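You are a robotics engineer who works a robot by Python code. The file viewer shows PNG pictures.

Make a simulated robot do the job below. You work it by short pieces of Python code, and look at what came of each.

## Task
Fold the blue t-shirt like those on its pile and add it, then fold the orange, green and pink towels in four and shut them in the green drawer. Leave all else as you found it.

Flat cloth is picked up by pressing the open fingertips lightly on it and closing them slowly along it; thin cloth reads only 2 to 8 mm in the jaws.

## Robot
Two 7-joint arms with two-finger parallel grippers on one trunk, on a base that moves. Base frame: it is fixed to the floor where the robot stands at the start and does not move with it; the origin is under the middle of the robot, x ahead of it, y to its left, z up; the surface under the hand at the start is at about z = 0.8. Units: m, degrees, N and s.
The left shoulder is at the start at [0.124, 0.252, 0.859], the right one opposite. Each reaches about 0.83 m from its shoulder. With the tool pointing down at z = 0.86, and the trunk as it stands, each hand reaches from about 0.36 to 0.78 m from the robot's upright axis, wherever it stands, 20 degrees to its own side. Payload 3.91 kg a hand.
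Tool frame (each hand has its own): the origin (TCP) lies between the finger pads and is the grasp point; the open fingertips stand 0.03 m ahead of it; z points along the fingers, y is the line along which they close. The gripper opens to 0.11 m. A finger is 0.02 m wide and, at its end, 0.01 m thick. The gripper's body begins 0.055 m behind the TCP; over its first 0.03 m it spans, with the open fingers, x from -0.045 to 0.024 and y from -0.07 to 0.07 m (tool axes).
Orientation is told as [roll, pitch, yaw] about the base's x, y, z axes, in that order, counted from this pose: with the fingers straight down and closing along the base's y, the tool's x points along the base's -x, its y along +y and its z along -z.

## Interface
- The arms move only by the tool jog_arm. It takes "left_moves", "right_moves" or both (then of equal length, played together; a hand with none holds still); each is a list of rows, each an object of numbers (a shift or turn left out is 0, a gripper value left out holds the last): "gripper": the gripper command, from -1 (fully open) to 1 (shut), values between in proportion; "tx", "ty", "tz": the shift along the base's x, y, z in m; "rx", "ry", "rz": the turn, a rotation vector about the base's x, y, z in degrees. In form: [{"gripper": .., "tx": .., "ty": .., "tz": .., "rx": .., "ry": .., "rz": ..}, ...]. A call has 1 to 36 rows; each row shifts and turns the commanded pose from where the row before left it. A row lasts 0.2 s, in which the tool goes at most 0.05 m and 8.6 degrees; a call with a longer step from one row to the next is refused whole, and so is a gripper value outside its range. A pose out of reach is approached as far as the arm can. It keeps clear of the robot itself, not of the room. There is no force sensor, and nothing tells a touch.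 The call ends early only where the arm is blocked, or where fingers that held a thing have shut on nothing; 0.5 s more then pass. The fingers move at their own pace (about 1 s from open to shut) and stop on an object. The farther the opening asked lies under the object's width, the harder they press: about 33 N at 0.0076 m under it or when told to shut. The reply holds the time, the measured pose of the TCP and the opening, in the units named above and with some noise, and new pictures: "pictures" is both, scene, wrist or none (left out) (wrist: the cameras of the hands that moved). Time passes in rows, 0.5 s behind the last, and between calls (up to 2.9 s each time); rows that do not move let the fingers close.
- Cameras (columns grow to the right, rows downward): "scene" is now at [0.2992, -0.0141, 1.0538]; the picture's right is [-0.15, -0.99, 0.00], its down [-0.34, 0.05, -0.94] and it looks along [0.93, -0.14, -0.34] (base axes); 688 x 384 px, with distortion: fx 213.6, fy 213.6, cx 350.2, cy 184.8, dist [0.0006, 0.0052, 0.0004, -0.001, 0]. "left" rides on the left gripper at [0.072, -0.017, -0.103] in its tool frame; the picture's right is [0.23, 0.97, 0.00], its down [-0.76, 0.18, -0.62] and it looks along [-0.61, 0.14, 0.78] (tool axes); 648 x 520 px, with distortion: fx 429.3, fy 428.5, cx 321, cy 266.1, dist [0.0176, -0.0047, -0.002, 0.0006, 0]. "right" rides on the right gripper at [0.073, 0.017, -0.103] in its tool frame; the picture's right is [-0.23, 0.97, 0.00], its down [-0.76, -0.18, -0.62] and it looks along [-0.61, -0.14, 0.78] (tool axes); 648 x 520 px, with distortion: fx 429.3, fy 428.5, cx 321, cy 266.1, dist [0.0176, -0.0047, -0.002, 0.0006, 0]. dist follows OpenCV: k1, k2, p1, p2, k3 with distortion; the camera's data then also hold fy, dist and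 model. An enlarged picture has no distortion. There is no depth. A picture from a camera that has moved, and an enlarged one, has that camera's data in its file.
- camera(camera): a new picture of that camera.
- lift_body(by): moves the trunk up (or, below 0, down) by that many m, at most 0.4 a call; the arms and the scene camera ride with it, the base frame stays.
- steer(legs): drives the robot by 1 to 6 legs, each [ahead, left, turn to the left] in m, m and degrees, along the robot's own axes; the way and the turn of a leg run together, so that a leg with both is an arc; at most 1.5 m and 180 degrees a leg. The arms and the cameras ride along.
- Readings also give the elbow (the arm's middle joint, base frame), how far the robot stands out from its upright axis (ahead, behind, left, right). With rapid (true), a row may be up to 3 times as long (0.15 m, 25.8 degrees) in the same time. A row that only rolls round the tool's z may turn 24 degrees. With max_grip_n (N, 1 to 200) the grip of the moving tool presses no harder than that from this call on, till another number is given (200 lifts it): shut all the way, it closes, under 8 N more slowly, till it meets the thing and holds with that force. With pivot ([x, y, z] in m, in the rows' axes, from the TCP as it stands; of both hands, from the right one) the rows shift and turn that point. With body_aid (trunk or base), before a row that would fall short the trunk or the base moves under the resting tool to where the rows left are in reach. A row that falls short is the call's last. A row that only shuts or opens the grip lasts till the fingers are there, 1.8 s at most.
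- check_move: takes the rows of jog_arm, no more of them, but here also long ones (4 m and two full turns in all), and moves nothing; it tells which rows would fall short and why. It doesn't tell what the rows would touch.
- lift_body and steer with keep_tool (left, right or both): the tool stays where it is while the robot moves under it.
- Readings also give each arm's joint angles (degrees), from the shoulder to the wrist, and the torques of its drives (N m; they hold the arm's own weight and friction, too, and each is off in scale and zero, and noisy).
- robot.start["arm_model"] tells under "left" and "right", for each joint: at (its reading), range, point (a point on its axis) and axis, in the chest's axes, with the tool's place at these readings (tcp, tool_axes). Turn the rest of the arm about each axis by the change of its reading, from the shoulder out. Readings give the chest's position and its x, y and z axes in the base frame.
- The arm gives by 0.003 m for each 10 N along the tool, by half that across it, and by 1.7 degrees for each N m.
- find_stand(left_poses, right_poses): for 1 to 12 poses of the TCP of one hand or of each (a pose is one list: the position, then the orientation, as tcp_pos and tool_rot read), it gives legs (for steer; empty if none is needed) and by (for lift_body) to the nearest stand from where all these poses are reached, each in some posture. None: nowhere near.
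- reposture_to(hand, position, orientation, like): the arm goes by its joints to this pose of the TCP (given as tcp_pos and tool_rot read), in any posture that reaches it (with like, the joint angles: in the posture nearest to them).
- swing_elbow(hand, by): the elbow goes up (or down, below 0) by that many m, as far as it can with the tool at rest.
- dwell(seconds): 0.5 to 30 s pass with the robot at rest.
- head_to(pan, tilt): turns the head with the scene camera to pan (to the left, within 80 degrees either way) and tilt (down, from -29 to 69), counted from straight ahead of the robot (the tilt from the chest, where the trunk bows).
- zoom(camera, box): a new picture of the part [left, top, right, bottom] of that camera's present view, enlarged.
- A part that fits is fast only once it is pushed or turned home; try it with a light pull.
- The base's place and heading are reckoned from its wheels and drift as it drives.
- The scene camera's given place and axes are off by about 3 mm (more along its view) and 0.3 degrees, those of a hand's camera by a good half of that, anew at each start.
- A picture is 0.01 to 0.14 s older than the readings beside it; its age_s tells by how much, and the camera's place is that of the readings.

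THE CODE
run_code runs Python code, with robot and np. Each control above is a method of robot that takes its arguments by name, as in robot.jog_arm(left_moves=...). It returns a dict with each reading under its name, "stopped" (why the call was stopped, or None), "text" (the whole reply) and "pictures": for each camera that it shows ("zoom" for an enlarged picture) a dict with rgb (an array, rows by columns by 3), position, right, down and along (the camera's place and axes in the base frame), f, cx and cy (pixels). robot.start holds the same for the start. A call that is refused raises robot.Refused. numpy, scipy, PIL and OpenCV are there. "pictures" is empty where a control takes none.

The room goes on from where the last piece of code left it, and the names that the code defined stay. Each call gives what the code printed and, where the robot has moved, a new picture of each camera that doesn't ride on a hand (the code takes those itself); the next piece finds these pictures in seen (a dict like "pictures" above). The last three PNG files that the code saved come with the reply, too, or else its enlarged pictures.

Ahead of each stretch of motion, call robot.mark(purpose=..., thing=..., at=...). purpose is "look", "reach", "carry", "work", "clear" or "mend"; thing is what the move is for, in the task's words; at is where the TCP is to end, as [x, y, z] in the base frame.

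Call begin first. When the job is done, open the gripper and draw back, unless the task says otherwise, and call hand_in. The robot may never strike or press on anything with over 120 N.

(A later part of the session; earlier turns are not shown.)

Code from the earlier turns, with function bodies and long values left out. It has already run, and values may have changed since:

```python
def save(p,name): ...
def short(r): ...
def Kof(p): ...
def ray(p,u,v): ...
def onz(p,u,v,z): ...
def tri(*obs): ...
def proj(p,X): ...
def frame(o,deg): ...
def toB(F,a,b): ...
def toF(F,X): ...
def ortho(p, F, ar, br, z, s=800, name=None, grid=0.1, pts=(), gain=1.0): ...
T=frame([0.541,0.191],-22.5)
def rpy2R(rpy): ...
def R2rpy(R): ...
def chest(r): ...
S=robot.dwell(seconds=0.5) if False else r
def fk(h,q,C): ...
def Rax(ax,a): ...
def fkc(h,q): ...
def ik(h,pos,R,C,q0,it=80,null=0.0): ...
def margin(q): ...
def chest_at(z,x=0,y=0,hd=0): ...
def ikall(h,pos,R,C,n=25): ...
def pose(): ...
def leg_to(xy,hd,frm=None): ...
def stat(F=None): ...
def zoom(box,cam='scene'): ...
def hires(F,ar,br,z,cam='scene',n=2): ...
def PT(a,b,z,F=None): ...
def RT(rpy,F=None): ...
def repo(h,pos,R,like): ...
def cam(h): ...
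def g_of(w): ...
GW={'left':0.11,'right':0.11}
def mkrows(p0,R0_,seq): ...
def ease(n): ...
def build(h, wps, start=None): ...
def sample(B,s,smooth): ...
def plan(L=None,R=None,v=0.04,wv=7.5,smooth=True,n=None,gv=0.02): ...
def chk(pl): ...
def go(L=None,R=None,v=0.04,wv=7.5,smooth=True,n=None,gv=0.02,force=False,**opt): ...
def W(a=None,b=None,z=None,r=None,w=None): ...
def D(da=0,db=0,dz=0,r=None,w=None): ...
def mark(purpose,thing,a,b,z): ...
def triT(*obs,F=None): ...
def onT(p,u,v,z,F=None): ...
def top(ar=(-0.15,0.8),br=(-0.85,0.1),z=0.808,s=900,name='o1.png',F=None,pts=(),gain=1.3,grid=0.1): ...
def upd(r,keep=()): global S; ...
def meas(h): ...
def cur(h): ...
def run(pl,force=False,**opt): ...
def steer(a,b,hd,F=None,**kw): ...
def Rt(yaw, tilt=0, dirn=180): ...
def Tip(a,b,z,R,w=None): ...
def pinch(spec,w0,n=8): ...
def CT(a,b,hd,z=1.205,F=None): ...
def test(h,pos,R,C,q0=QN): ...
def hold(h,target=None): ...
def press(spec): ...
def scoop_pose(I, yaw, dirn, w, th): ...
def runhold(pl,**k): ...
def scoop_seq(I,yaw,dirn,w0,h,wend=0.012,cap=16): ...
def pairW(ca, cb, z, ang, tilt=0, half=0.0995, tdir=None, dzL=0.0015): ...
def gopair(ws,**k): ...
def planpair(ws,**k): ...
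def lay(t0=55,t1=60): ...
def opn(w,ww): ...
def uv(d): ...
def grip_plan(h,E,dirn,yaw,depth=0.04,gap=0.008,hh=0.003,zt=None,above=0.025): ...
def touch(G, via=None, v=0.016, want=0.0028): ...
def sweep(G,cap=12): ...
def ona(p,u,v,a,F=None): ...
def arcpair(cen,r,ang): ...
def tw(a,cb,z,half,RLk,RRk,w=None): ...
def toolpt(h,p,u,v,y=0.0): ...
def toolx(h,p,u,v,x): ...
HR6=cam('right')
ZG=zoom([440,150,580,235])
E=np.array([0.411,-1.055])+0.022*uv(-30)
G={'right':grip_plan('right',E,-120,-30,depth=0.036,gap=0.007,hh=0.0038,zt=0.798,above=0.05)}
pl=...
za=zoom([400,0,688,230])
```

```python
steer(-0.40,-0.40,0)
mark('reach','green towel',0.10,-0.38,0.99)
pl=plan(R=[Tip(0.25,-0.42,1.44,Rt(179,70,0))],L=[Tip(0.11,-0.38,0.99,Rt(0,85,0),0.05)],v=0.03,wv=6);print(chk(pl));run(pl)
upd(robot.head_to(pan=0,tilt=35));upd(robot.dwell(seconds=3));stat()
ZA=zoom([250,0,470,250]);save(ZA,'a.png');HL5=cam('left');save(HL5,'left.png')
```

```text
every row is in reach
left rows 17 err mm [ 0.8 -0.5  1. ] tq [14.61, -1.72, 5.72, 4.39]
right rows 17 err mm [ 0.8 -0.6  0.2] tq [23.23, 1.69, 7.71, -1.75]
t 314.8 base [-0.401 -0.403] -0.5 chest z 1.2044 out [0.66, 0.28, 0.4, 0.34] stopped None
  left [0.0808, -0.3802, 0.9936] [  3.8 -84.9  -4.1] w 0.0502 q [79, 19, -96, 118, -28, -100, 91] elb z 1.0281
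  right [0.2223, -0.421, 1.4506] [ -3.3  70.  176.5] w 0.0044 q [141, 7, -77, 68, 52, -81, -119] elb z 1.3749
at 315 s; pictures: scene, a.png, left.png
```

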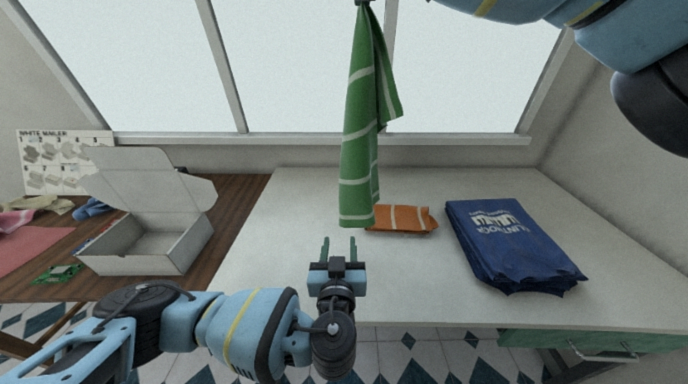

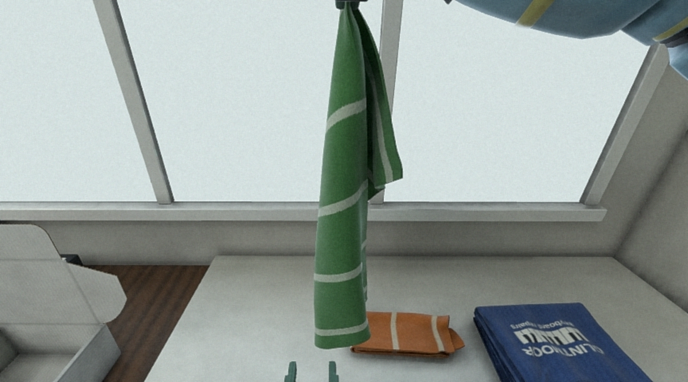

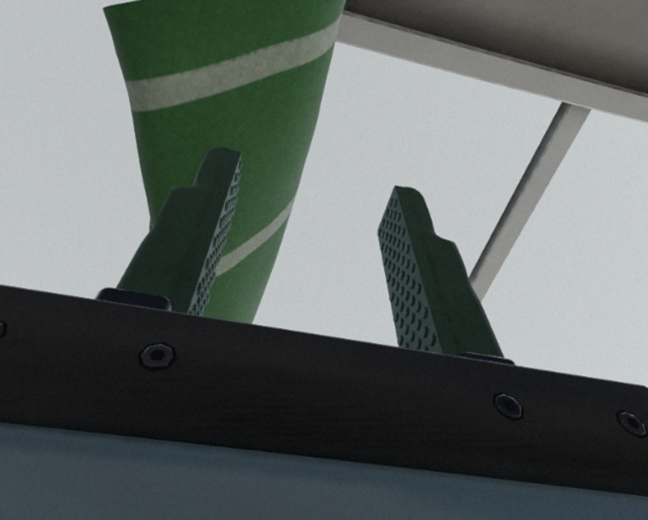

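```python
ZA=zoom([320,160,420,240]);save(ZA,'a.png');save(zoom([310,0,430,150]),'b.png');HR6=cam('right');save(HR6,'right.png')
```

```text
at 319 s; pictures: a.png, b.png, right.png
```

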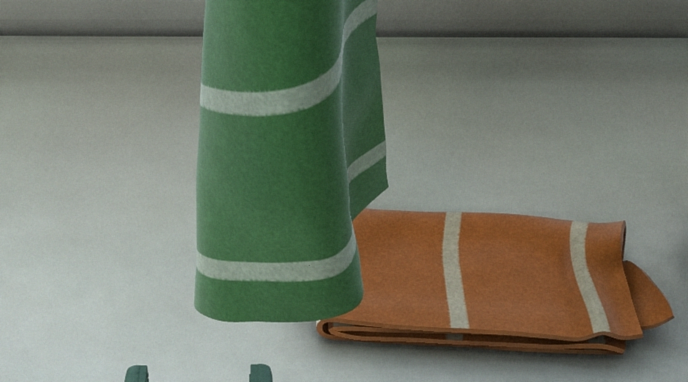

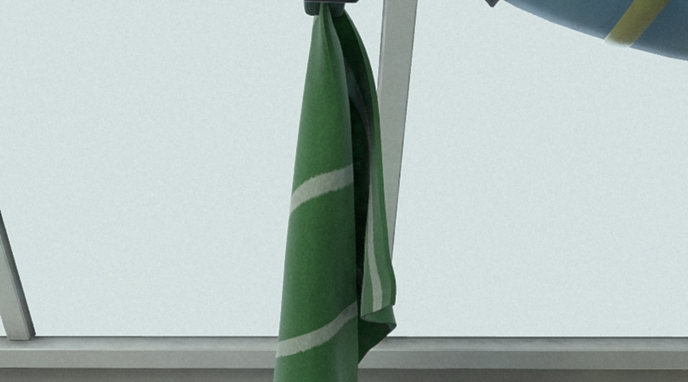

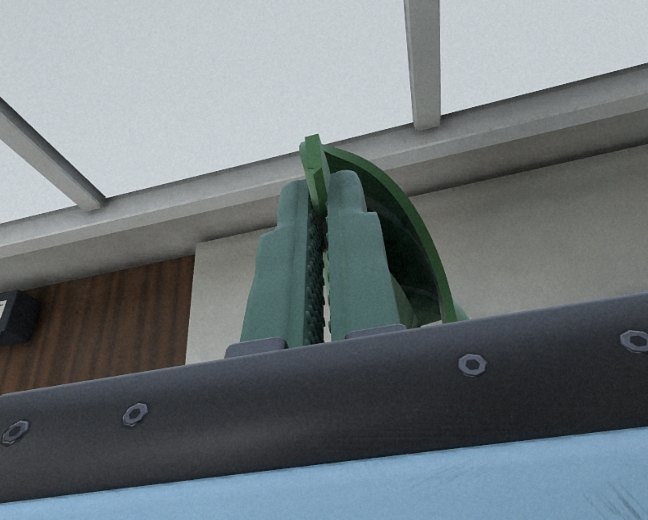

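```python
print([ona(ZA,388,187,a) for a in (0.26,0.30,0.34)],[ona(ZA,280,320,a) for a in (0.2,0.23)])
for ang in (115,105,95,85):
    pl=plan(R=[Tip(0.22,-0.44,1.445,Rt(179+ang/2,70,ang/2)),Tip(0.14,-0.42,1.45,Rt(179+ang,70,ang))],L=[Tip(0.05,-0.28,0.99,Rt(-45,85,-45)),Tip(0.14,-0.23,0.99,Rt(-90,85,-90))],v=0.03,wv=5);t=chk(pl);print(ang,t)
    if 'short' not in t: break
```

```text
[array([ 0.26 , -0.495,  0.996]), array([ 0.3  , -0.502,  0.964]), array([ 0.34 , -0.51 ,  0.931])] [array([ 0.2  , -0.427,  0.942]), array([ 0.23 , -0.429,  0.911])]
115 right hand would fall short: row 12, 13, 14, 15, 16, 17, 18, 19, 20, 21, 22, 23, 24, 25 (row 12: joint 7 at its end (1 is at the shoulder); short by 0.003 m and 5.0 degrees; no clear posture reaches the last pose from here; it does with the base 0.1 m ahead and 0.0 to the left; it does with the tool turned by [21.0, -6.0, -20.0] degrees about the base axes; with body_aid the robot looks for a place from which the rows are in reach)
105 right hand would fall short: row 12, 13, 14, 15, 16, 17, 18, 19, 20, 21, 22, 23 (row 12: joint 7 at its end (1 is at the shoulder); short by 0.004 m and 5.0 degrees; another posture of the arm reaches the last pose; with body_aid the robot looks for a place from which the rows are in reach)
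95 right hand would fall short: row 12, 13, 14, 15, 16, 17, 18, 19, 20, 21 (row 12: joint 7 at its end (1 is at the shoulder); short by 0.004 m and 5.0 degrees; another posture of the arm reaches the last pose; with body_aid the robot looks for a place from which the rows are in reach)
85 right hand would fall short: row 12, 13, 14, 15, 16, 17, 18, 19 (row 12: joint 7 at its end (1 is at the shoulder); short by 0.005 m and 4.0 degrees; another posture of the arm reaches the last pose; with body_aid the robot looks for a place from which the rows are in reach)
at 322 s; pictures: scene
```

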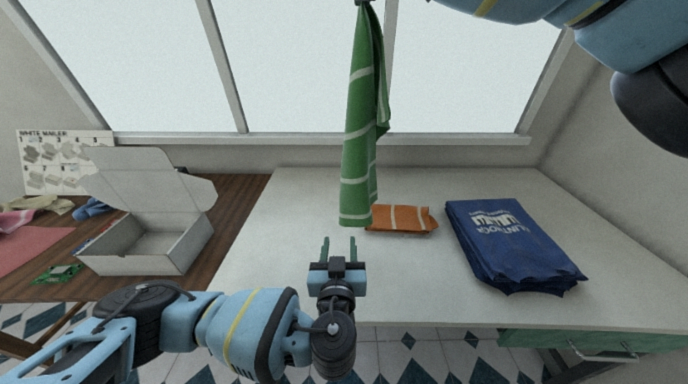

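```python
ok=None
for tl,z in ((15,1.40),(22,1.40),(30,1.40),(30,1.38),(40,1.40)):
    pl=plan(R=[Tip(0.22,-0.43,1.42,Rt(130,48,0)),Tip(0.2,-0.43,z,Rt(85,(48+tl)/2,10)),Tip(0.18,-0.43,z,Rt(40,tl,30))],L=[D(),D(-0.02,0,-0.01),Tip(0.04,-0.39,0.96,Rt(0,78,0))],v=0.03,wv=5.5);t=chk(pl);print(tl,z,t)
    if 'short' not in t: ok=pl;break
```

```text
15 1.4 right hand would fall short: row 23, 24, 25, 26, 27, 28 (row 23: the arm would meet the robot's body; short by 0.001 m and 5.0 degrees; no clear posture reaches the last pose from here; it does with the base 0.2 m ahead and 0.0 to the left; it does with the tool turned by [9.0, -29.0, 1.0] degrees about the base axes; with body_aid the robot looks for a place from which the rows are in reach)
22 1.4 every row is in reach
at 322 s; pictures: scene
```

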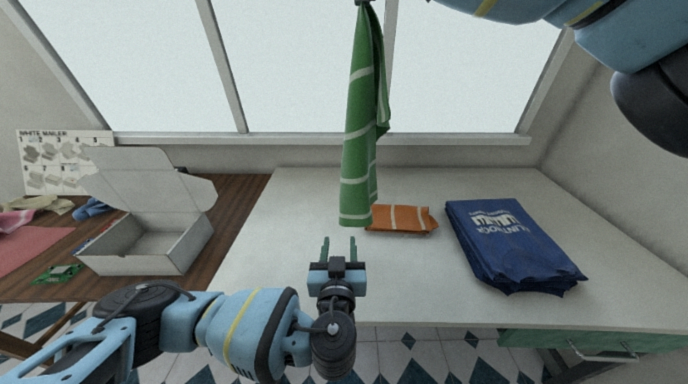

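```python
mark('work','green towel',0.18,-0.43,1.43)
run(ok);upd(robot.dwell(seconds=4));stat()
ZA=zoom([280,130,440,270]);save(ZA,'a.png');HL5=cam('left');save(HL5,'left.png')
```

```text
left rows 29 err mm [ 0.1 -0.1 -0.4] tq [11.78, -2.94, 4.53, 5.32]
right rows 29 err mm [-0.1 -0.3 -2.1] tq [22.48, 2.36, 2.47, 1.14]
t 332.7 base [-0.401 -0.403] -0.5 chest z 1.2035 out [0.61, 0.28, 0.38, 0.32] stopped None
  left [0.0109, -0.3901, 0.966] [ -1.2 -77.9   1.3] w 0.0502 q [64, 16, -91, 124, -35, -106, 81] elb z 0.962
  right [0.1702, -0.4359, 1.4258] [ -7.8 -21.6  46.3] w 0.0043 q [149, -10, -72, 17, 90, -106, -13] elb z 1.4059
at 333 s; pictures: scene, a.png, left.png
```

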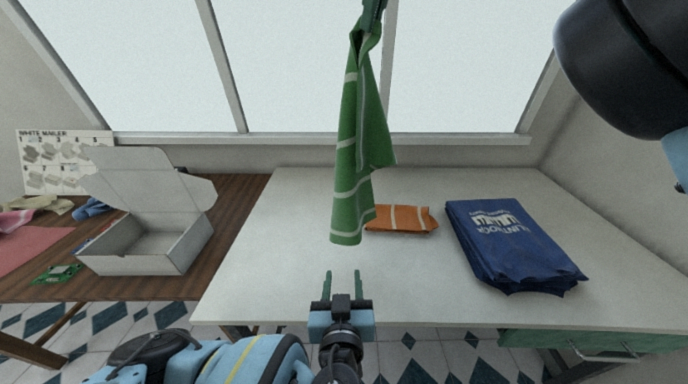

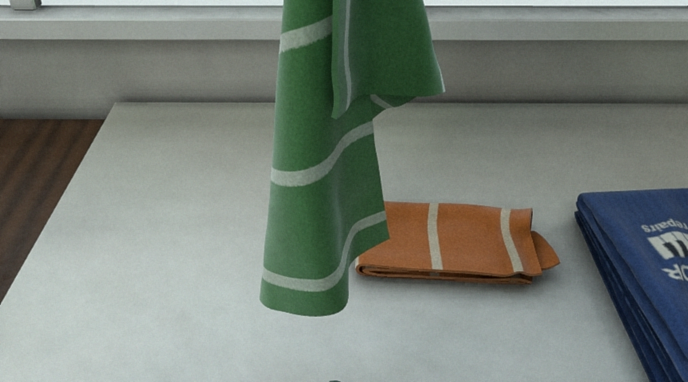

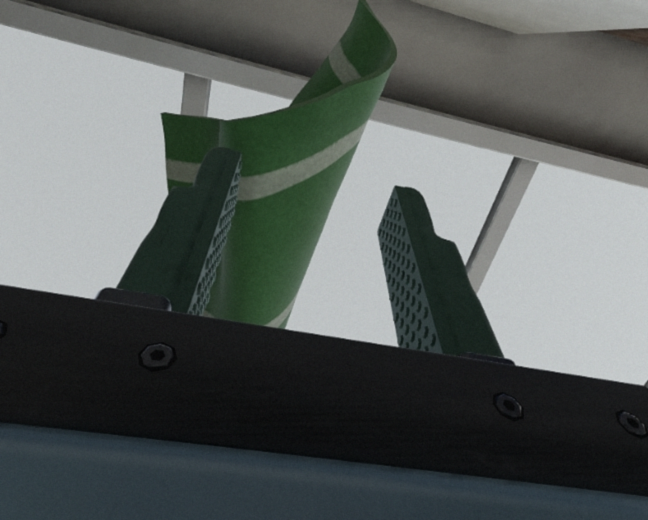

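```python
HL5=cam('left');ZA=zoom([280,130,440,270])
print('C',triT((ZA,389,238),(HL5,162,113)))
ZB=zoom([310,90,430,190]);save(ZB,'a.png');save(zoom([310,0,430,110]),'b.png');HR6=cam('right');save(HR6,'right.png')
```

```text
C ([0.205, -0.4845, 0.9748], [0.002, 0.002])
at 333 s; pictures: a.png, b.png, right.png
```

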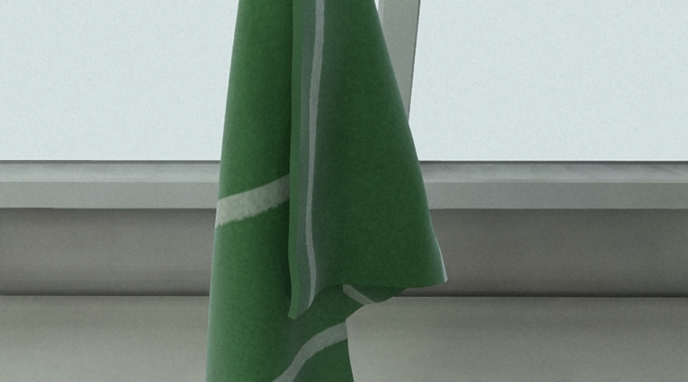

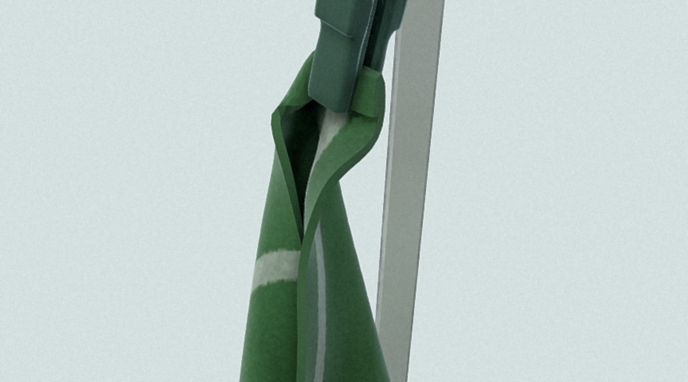

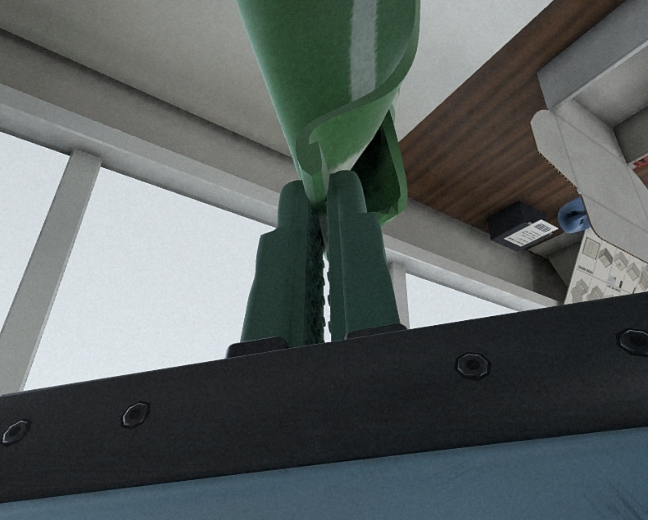

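```python
for tl in (22,28,34):
    pl=plan(R=[Tip(0.19,-0.47,1.40,Rt(-55,tl,35))],L=[Tip(0.015,-0.43,0.975,Rt(0,78,0))],v=0.03,wv=5);t=chk(pl);print(tl,t)
    if 'short' not in t: break
run(pl);upd(robot.dwell(seconds=4));stat()
ZA=zoom([290,130,450,270]);save(ZA,'a.png');HL5=cam('left');save(HL5,'left.png')
```

```text
22 right hand would fall short: row 3, 4, 5, 6, 7, 8, 9, 10, 11, 12, 13, 14, 15, 16, 17, 18, 19, 20, 21 (row 3: the arm would meet the robot's body; short by 0.002 m and 5.0 degrees; the last pose is in reach with the trunk moved by 0.05 m; with body_aid the robot looks for a place from which the rows are in reach)
28 every row is in reach
left rows 22 err mm [ 0.4  0.6 -0.5] tq [9.47, -6.34, 2.91, 5.74]
right rows 22 err mm [-0.3  0.3 -0.5] tq [23.32, 0.39, 4.98, 0.61]
t 341.7 base [-0.401 -0.403] -0.5 chest z 1.2033 out [0.61, 0.28, 0.34, 0.34] stopped None
  left [-0.0139, -0.4295, 0.9805] [  0.6 -78.1  -0.6] w 0.0502 q [48, 7, -80, 122, -49, -100, 65] elb z 0.905
  right [0.1783, -0.4775, 1.4259] [ 28.2  -0.1 -54.8] w 0.0043 q [143, 5, -66, 39, 90, -104, 95] elb z 1.3879
at 342 s; pictures: scene, a.png, left.png
```

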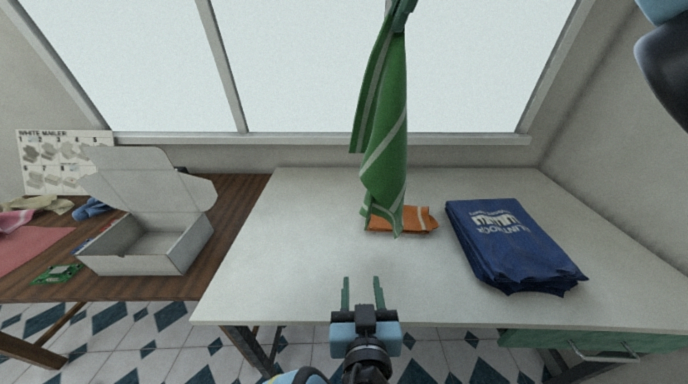

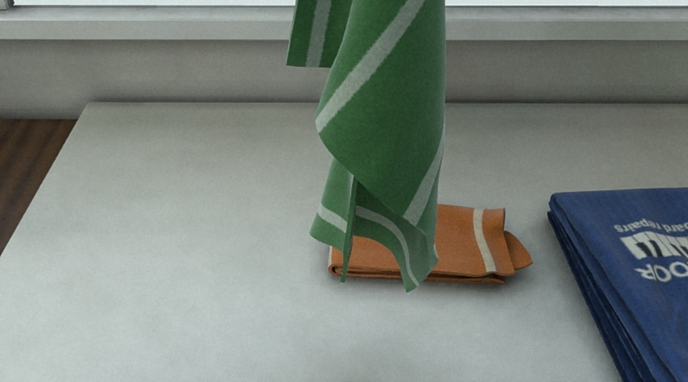

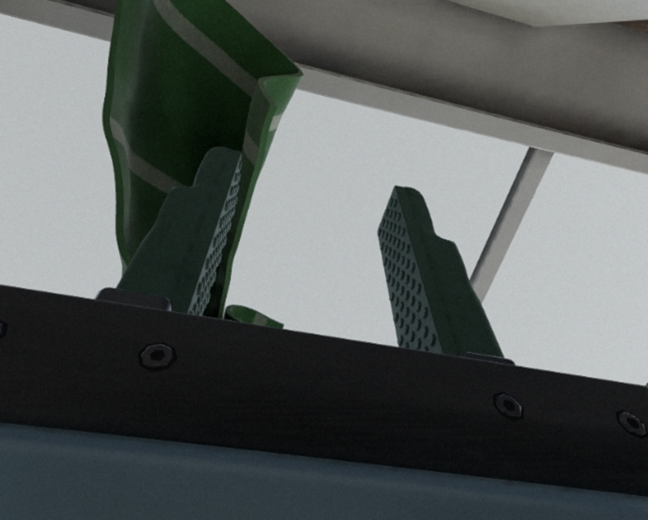

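```python
ZA=zoom([345,180,420,245]);save(ZA,'a.png');ZL=zoom([170,20,350,200],'left');save(ZL,'b.png')
```

```text
at 344 s; pictures: a.png, b.png
```

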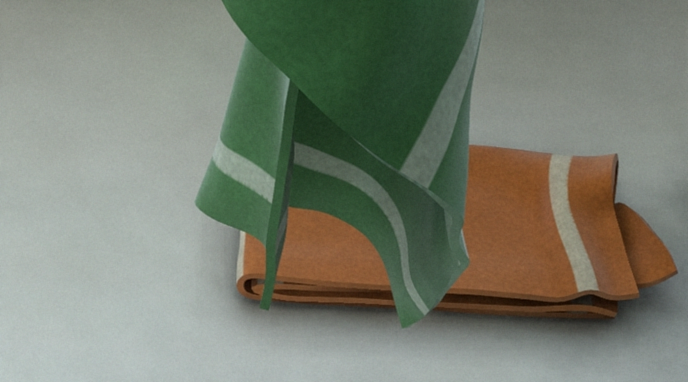

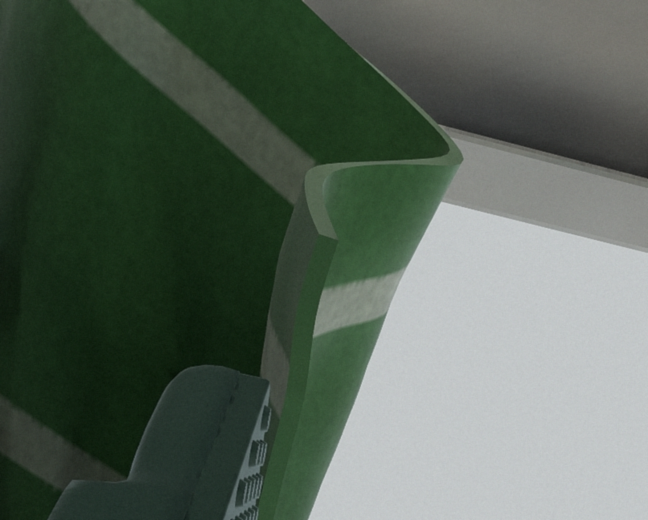

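```python
Cx,e=triT((ZA,264,309),(ZL,328,236));print(Cx,e,'bend',triT((ZA,195,204),(ZL,462,158)),'first bend',triT((ZA,270,245),(ZL,312,170)))
Cc=np.array(Cx[:2]);hd=8;nl=uv(hd+90)*0.0
p0=Cc-0.04*uv(hd)+nl;p1=Cc+0.030*uv(hd)+nl;RLa=Rt(hd,84,hd);zc=Cx[2]+0.02
mark('reach','green towel',p1[0],p1[1],zc)
pl=plan(L=[Tip(p0[0],p0[1],zc+0.004,RLa,0.036),Tip(p1[0],p1[1],zc,RLa,0.036)],v=0.025);print(chk(pl));run(pl);stat()
save(zoom([330,170,430,250]),'a.png');save(cam('left'),'left.png')
```

```text
[0.1573, -0.4596, 0.9655] [0.0018, 0.0018] bend ([0.2444, -0.4319, 0.9484], [0.0017, 0.0017]) first bend ([0.2057, -0.4677, 0.9572], [0.0026, 0.0026])
every row is in reach
left rows 9 err mm [ 0.3  0.1 -0. ] tq [14.85, -6.89, 3.81, 6.38]
t 346.4 base [-0.401 -0.403] -0.5 chest z 1.2031 out [0.62, 0.28, 0.31, 0.34] stopped None
  left [0.1578, -0.4595, 0.9886] [ -0.9 -84.1   9. ] w 0.0372 q [61, -3, -68, 88, -44, -84, 75] elb z 0.953
  right [0.1785, -0.4774, 1.4262] [ 28.1  -0.2 -54.8] w 0.0043 q [143, 5, -66, 39, 90, -103, 95] elb z 1.3891
at 346 s; pictures: scene, a.png, left.png
```

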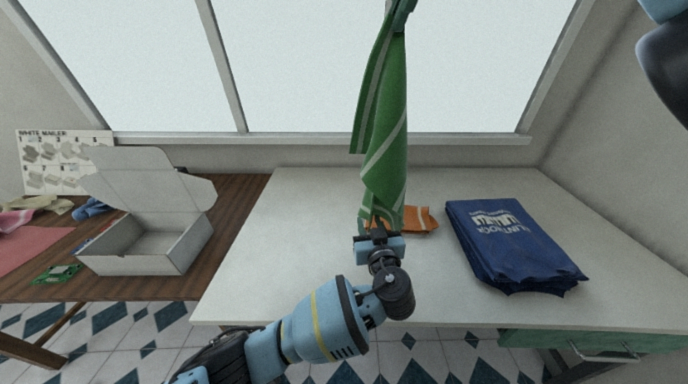

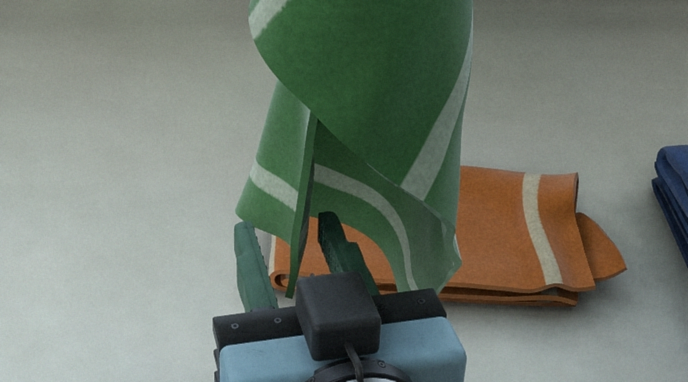

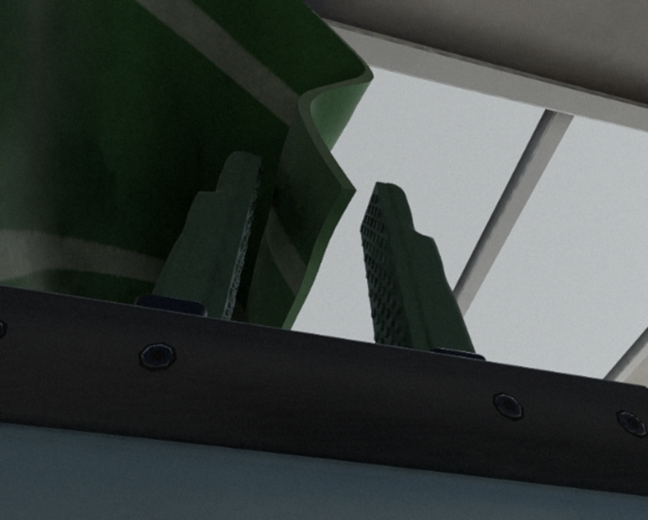

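```python
print(toolpt('left',cam('left'),355,190,0.006))
mark('work','green towel',0.15,-0.17,1.2)
upd(robot.jog_arm(left_moves=[dict(gripper=1.0)]));GW['left']=0;print(S['left_grip_width'])
L=[];R_=[]
for ang,cen,r,RLk,RRk in ((25,(0.19,-0.44,1.19),0.203,Rt(-15,66,-10),Rt(-5,26,30)),(58,(0.17,-0.41,1.19),0.203,Rt(-52,42,-8),Rt(45,22,20)),(90,(0.15,-0.38,1.19),0.21,Rt(-90,20,0),Rt(90,20,10))):
    l,r_=arcpair(cen,r,ang);L.append(Tip(*l,RLk));R_.append(Tip(*r_,RRk))
pl=plan(L=L,R=R_,v=0.035,wv=7);print(chk(pl));run(pl);stat()
za=zoom([170,60,530,300]);save(za,'a.png');save(cam('left'),'left.png');save(cam('right'),'right.png')
```

```text
[0.019 0.006 0.002]
0.0032
every row is in reach
left rows 23 err mm [-0.9 -0.6  0.2] tq [17.79, -1.78, 6.49, -0.52]
right rows 23 err mm [ 0.7  0.4 -0.2] tq [23.13, -0.94, 9.33, -0.52]
t 352.4 base [-0.401 -0.403] -0.5 chest z 1.2041 out [0.58, 0.28, 0.53, 0.5] stopped None
  left [0.1389, -0.1706, 1.2184] [ 20.    0.1 -90. ] w 0.0029 q [117, 41, -65, 96, 82, -108, -38] elb z 1.2429
  right [0.1406, -0.5914, 1.218] [-19.8  -3.3  90.5] w 0.0043 q [123, 36, -74, 94, 87, -100, -33] elb z 1.2699
at 353 s; pictures: scene, a.png, left.png, right.png
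```

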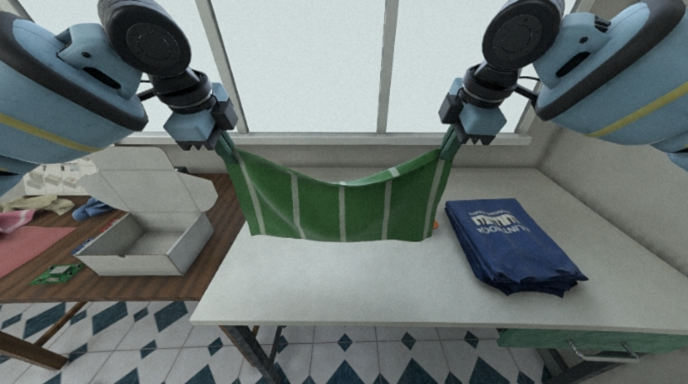

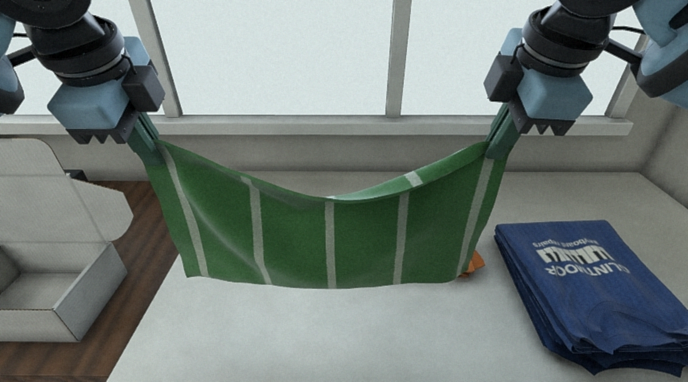

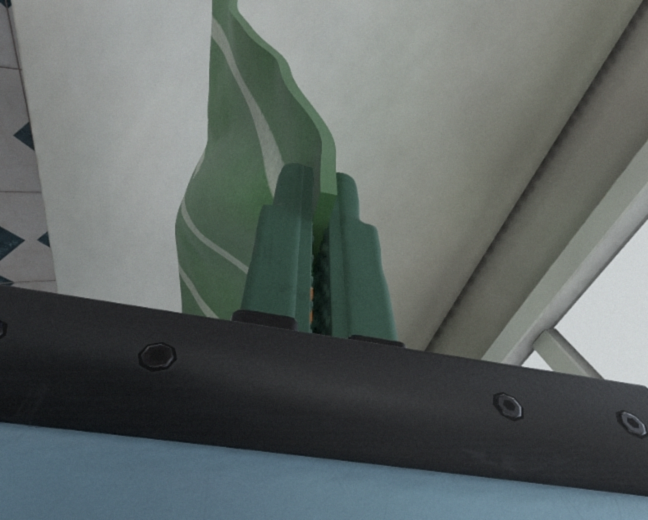

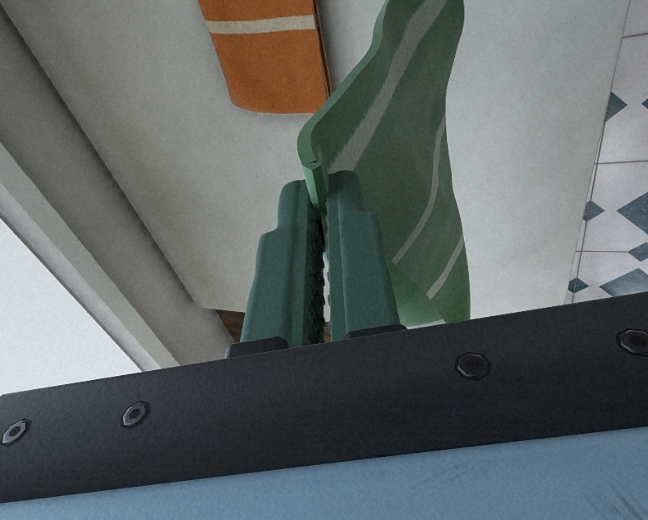

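```python
cb=-0.43;hf=0.222
mark('work','green towel',0.225,cb-hf,0.955)
RLv=Rt(-90,8,0);RRv=Rt(90,8,0)
ws=[tw(0.01,-0.41,1.11,hf,RLv,RRv),tw(-0.01,-0.42,1.02,hf,RLv,RRv),tw(0.09,cb,0.94,hf,RLv,RRv),tw(0.225,cb,0.925,hf,Rt(-90,14,0),Rt(90,14,0))]
gopair(ws,v=0.03);stat()
r=upd(robot.head_to(pan=0,tilt=48))
ps=top(ar=(-0.05,0.5),br=(-0.8,-0.05),z=0.806,name='o2.png',s=1200,grid=0.05);HL5=cam('left');HR5=cam('right');save(HL5,'left.png');save(HR5,'right.png')
```

```text
left rows 19 err mm [ 0.8  0.1 -0.3] tq [21.08, 0.55, 6.69, 1.3]
right rows 19 err mm [-0.3  0.1  0.3] tq [24.59, 0.53, 9.9, 1.41]
t 357.7 base [-0.401 -0.403] -0.5 chest z 1.2044 out [0.66, 0.28, 0.48, 0.5] stopped None
  left [0.2185, -0.2079, 0.9538] [ 13.9  -0.2 -89.9] w 0.0029 q [101, 32, -86, 79, 72, -78, -42] elb z 1.1532
  right [0.2174, -0.6519, 0.9514] [-13.9  -0.1  89.9] w 0.0043 q [100, 36, -84, 78, 73, -78, -47] elb z 1.1498
at 359 s; pictures: scene, o2.png, left.png, right.png
```

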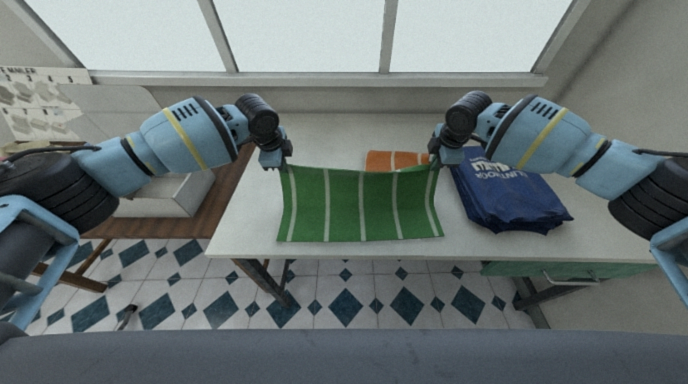

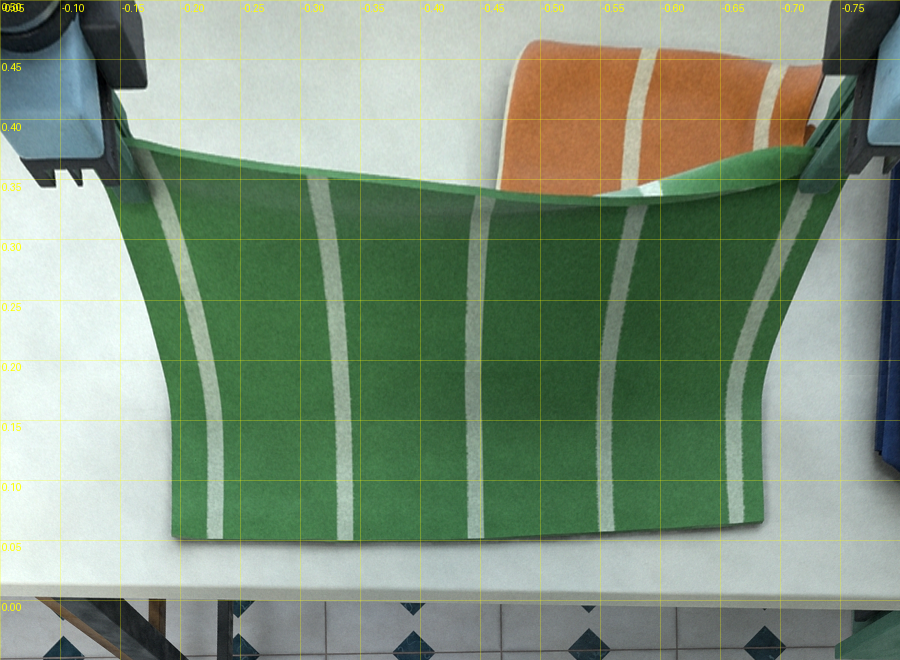

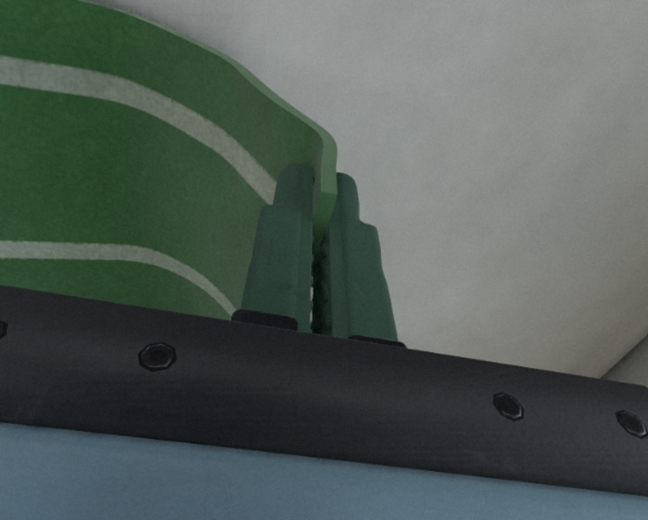

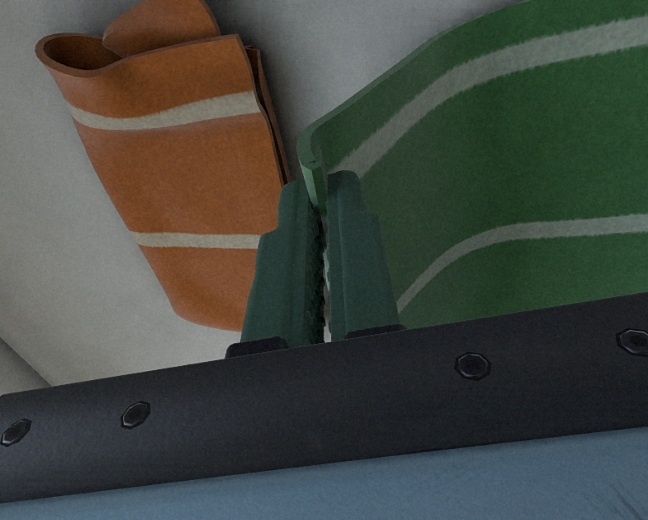

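```python
def two(aL,aR,bL,bR,z,tl,w=None): return (Tip(aL,bL,z,Rt(-90,tl,0),w),Tip(aR,bR,z-0.003,Rt(90,tl,0),w))
bL,bR=-0.207,-0.656
mark('work','green towel',0.10,bR,0.85)
ws=[two(0.172,0.18,bL,bR,0.915,25),two(0.122,0.135,bL,bR,0.873,35),two(0.098,0.112,bL,bR,0.838,42)]
gopair(ws,v=0.02,wv=6);stat()
ps=top(ar=(-0.05,0.4),br=(-0.8,-0.05),z=0.808,name='o2.png',s=1200,grid=0.05);HL5=cam('left');HR5=cam('right');save(HL5,'left.png');save(HR5,'right.png')
```

```text
left rows 10 err mm [ 0.4 -0.4 -0.1] tq [13.55, 1.54, 5.9, 3.39]
right rows 10 err mm [ 0.1 -0.  -0.1] tq [16.16, 2.17, 9.05, 3.64]
t 361.3 base [-0.401 -0.403] -0.5 chest z 1.2032 out [0.53, 0.28, 0.55, 0.58] stopped None
  left [0.0783, -0.2074, 0.8602] [ 42.1  -0.1 -90.2] w 0.0029 q [84, 49, -97, 122, 17, -72, 0] elb z 1.0859
  right [0.0921, -0.656, 0.8572] [-42.1  -0.1  90.1] w 0.0043 q [80, 56, -92, 119, 18, -63, -7] elb z 1.0901
at 361 s; pictures: scene, o2.png, left.png, right.png
```

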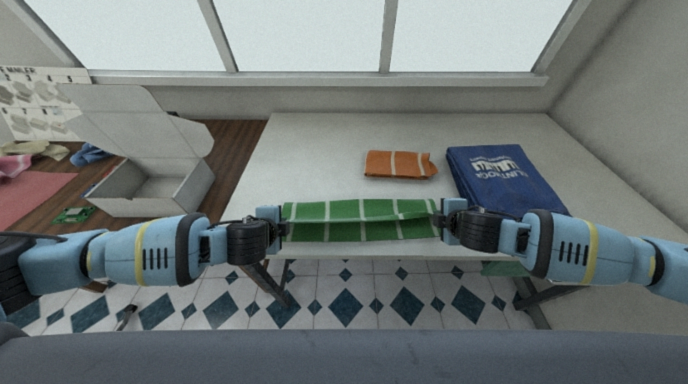

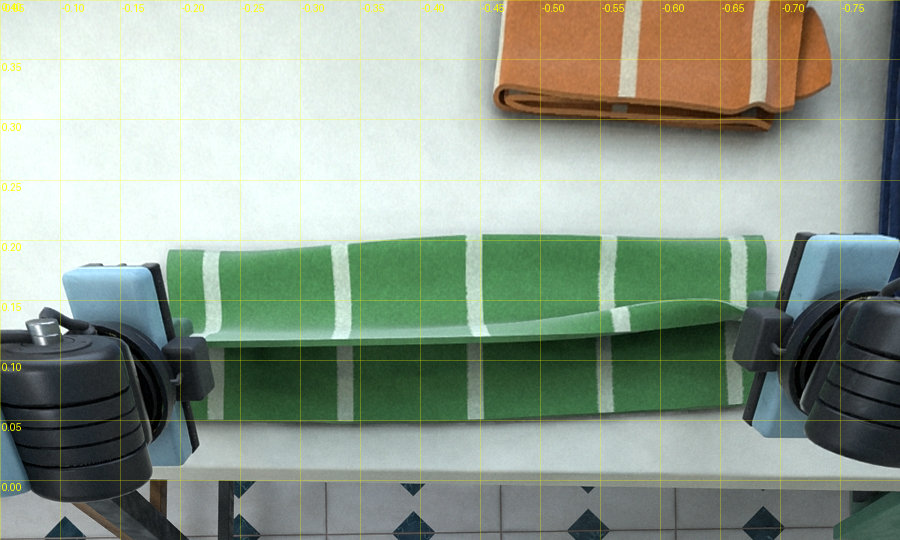

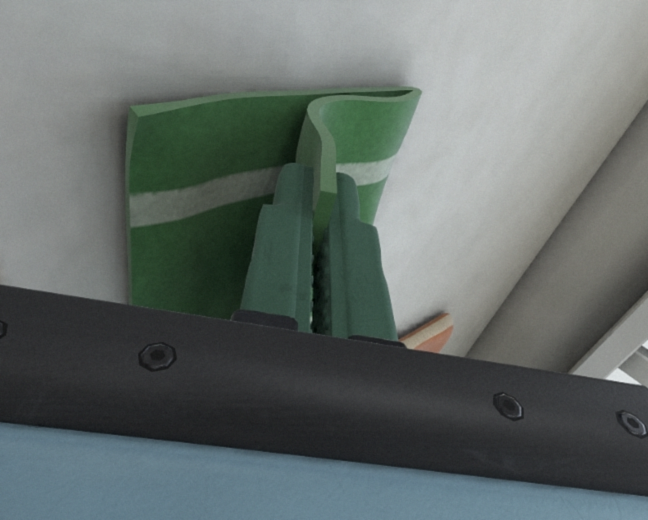

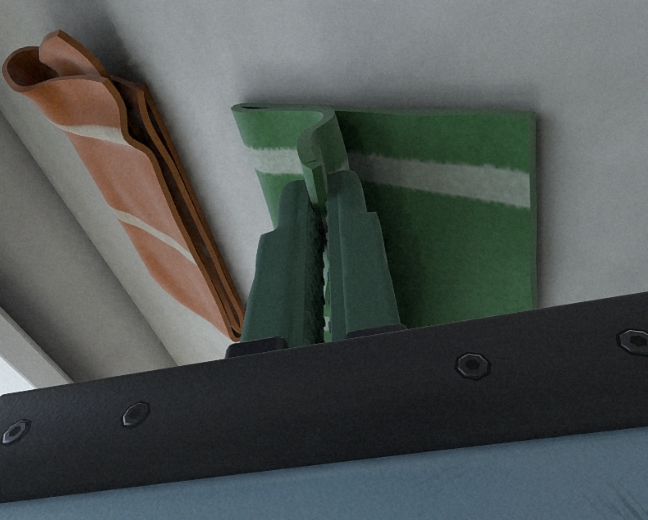

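```python
a1=onT(HL5,130,106,0.804);f1=onT(HL5,422,90,0.808);a2=onT(HR5,537,112,0.802);f2=onT(HR5,231,107,0.806);print(a1,f1,f1[0]-a1[0],a2,f2,f2[0]-a2[0])
```

```text
[ 0.047 -0.186] [ 0.183 -0.184] 0.1367 [ 0.053 -0.676] [ 0.193 -0.671] 0.139
at 361 s; pictures: none, as the robot has not moved
```

```python
bL,bR=-0.206,-0.656
gopair([two(0.082,0.096,bL,bR,0.826,45)],v=0.01)
mark('clear','green towel',0.02,bR,0.91)
gopair([two(0.082,0.096,bL,bR,0.828,45,0.022),two(0.03,0.045,bL,bR,0.828,45,0.024),two(0.02,0.03,bL,bR,0.89,22,0.045)],v=0.02,gv=0.01);stat()
ps=top(ar=(-0.05,0.4),br=(-0.8,-0.05),z=0.808,name='o2.png',s=1200,grid=0.05);HL5=cam('left');HR5=cam('right');save(HL5,'left.png');save(HR5,'right.png')
```

```text
left rows 4 err mm [-0.6  0.2  0.8] tq [12.56, 2.72, 5.41, 3.47]
right rows 4 err mm [0.1 0.2 0.1] tq [14.93, 2.5, 8.24, 4.15]
left rows 10 err mm [ 0.1  0.2 -0.6] tq [12.99, 0.56, 5.72, 2.27]
right rows 10 err mm [ 0.3 -0.1 -0.2] tq [15.14, 1.67, 8.7, 3.15]
t 365.2 base [-0.401 -0.403] -0.5 chest z 1.2033 out [0.47, 0.28, 0.56, 0.59] stopped None
  left [0.0088, -0.2058, 0.9172] [ 22.3   0.3 -90.1] w 0.0461 q [91, 52, -91, 133, 49, -83, -7] elb z 1.1241
  right [0.019, -0.6561, 0.9146] [-22.    0.2  90.3] w 0.0434 q [89, 60, -88, 130, 50, -78, -17] elb z 1.13
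at 365 s; pictures: scene, o2.png, left.png, right.png
```

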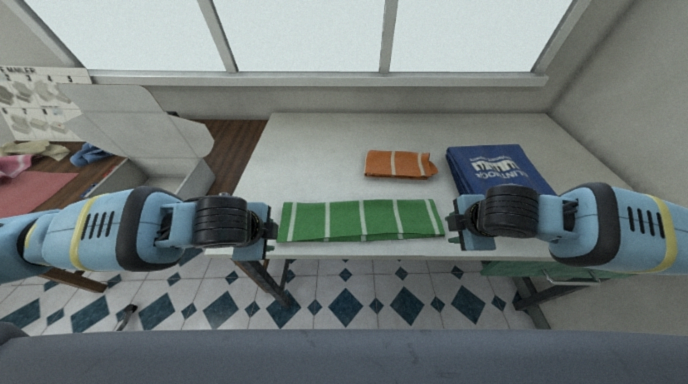

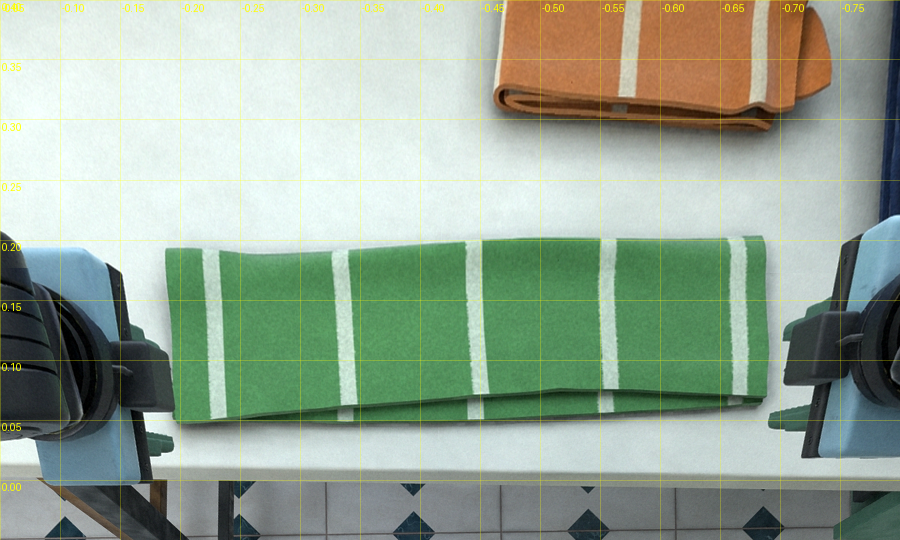

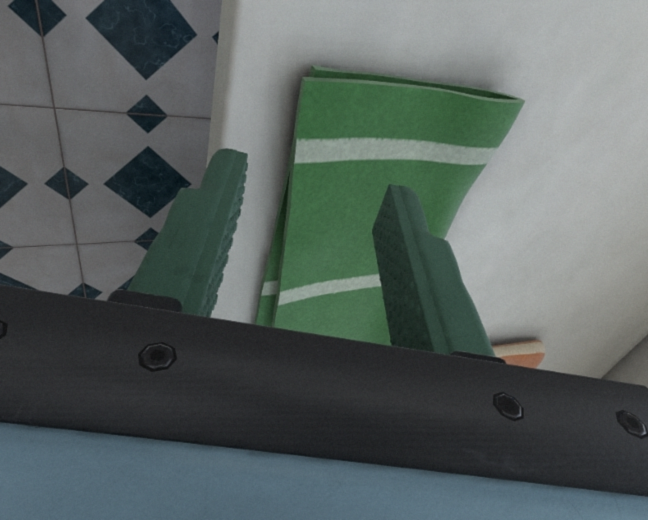

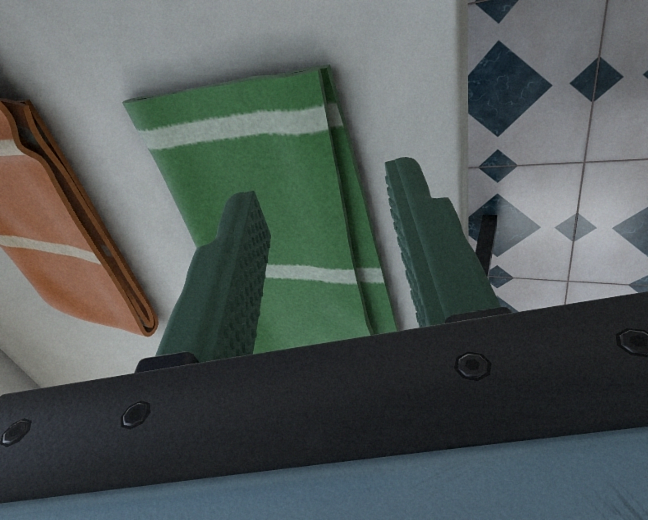

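```python
c1=onT(HL5,302,77,0.809);c2=onT(HL5,313,67,0.804);c3=onT(HL5,524,99,0.81);print(c1,c2,c3)
E=np.array([c2[0]+0.44*(c3[0]-c2[0]),max(c2[1],c3[1])-0.001]);print(E)
G={'left':grip_plan('left',E,-88,2,depth=0.042,gap=0.008,hh=0.008,zt=0.802)}
mark('reach','green towel',E[0],E[1]-0.016,0.835)
pre=G['left']['pre']
go(L=[dict(pre,p=(pre['p'][0],pre['p'][1],0.875))],R=[W(0.05,-0.70,0.97,[0,0,90],0.05)],v=0.03)
print(touch(G));save(cam('left'),'a.png')
mark('work','green towel',0.125,-0.645,0.86)
sweep(G,cap=17);print(S['left_grip_width']);save(cam('left'),'b.png')
```

```text
[ 0.039 -0.19 ] [ 0.046 -0.186] [ 0.185 -0.186]
[ 0.107 -0.187]
left rows 14 err mm [0.4 0.1 0.4] tq [17.84, 1.66, 6.96, 3.08]
right rows 14 err mm [-0.3  0.2  1. ] tq [18.2, 0.86, 9.7, 1.55]
left rows 4 err mm [ 0.2 -0.5  2.4] tq [15.18, 0.98, 5.09, 2.26]
{'left': np.float64(0.0024)}
left rows 10 err mm [ 0.2 -0.5  1.5] tq [14.95, 2.53, 5.7, 3.11]
0.0094
at 372 s; pictures: scene, a.png, b.png
```

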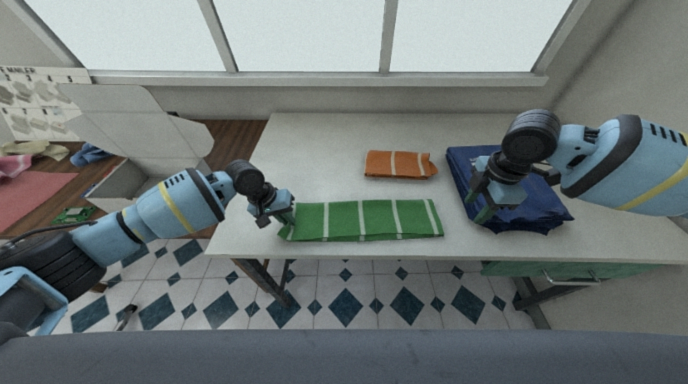

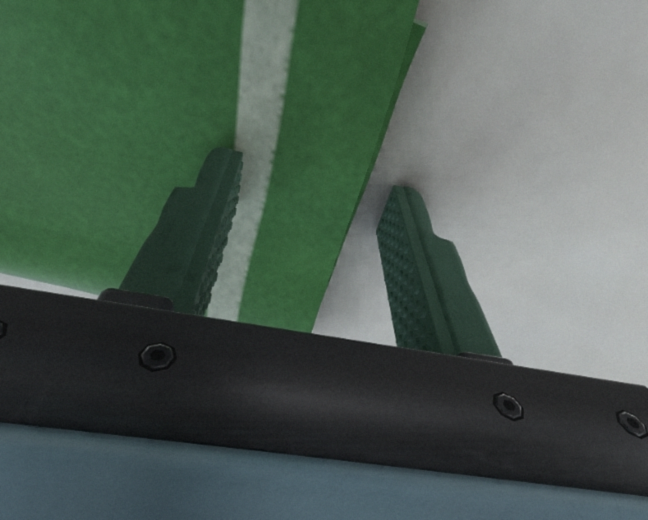

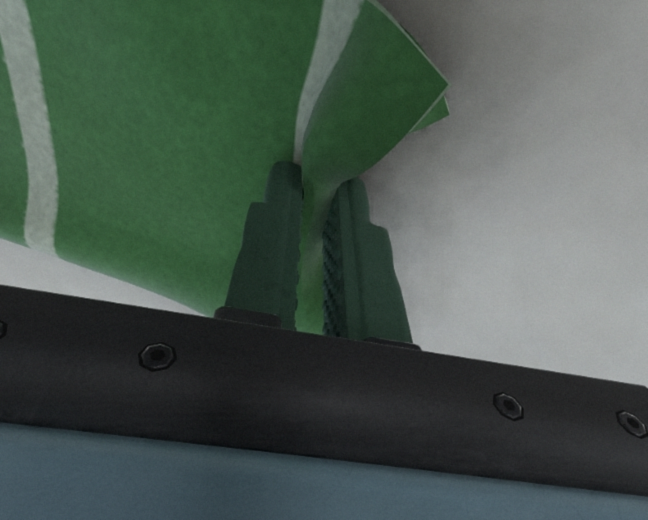

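```python
Rv=Rt(2)
go(L=[Tip(0.108,-0.245,0.86,Rt(2,8,-88)),Tip(0.111,-0.31,0.95,Rv)],v=0.03);print(S['left_grip_width'])
bp=toF(T,pose()[0]);steer(bp[0],bp[1]-0.235,S['robot x, y, heading'][2]-T['deg']);stat()
save(cam('left'),'b.png');ps=top(ar=(-0.02,0.33),br=(-0.8,-0.3),z=0.812,name='o2.png',s=1600,grid=0.05)
```

```text
left rows 7 err mm [-0.2 -0.6  0.1] tq [19.94, -1.41, 6.53, 1.67]
0.0087
t 377.1 base [-0.405 -0.634] -0.8 chest z 1.2041 out [0.56, 0.28, 0.43, 0.59] stopped None
  left [0.1108, -0.5427, 0.9802] [0.2 0.  1.9] w 0.0087 q [95, 24, -74, 91, 77, -100, 67] elb z 1.1261
  right [0.0475, -0.932, 0.9704] [ 0.1 -0.1 89.4] w 0.0494 q [100, 58, -83, 111, 84, -90, -37] elb z 1.164
at 378 s; pictures: scene, b.png, o2.png
```

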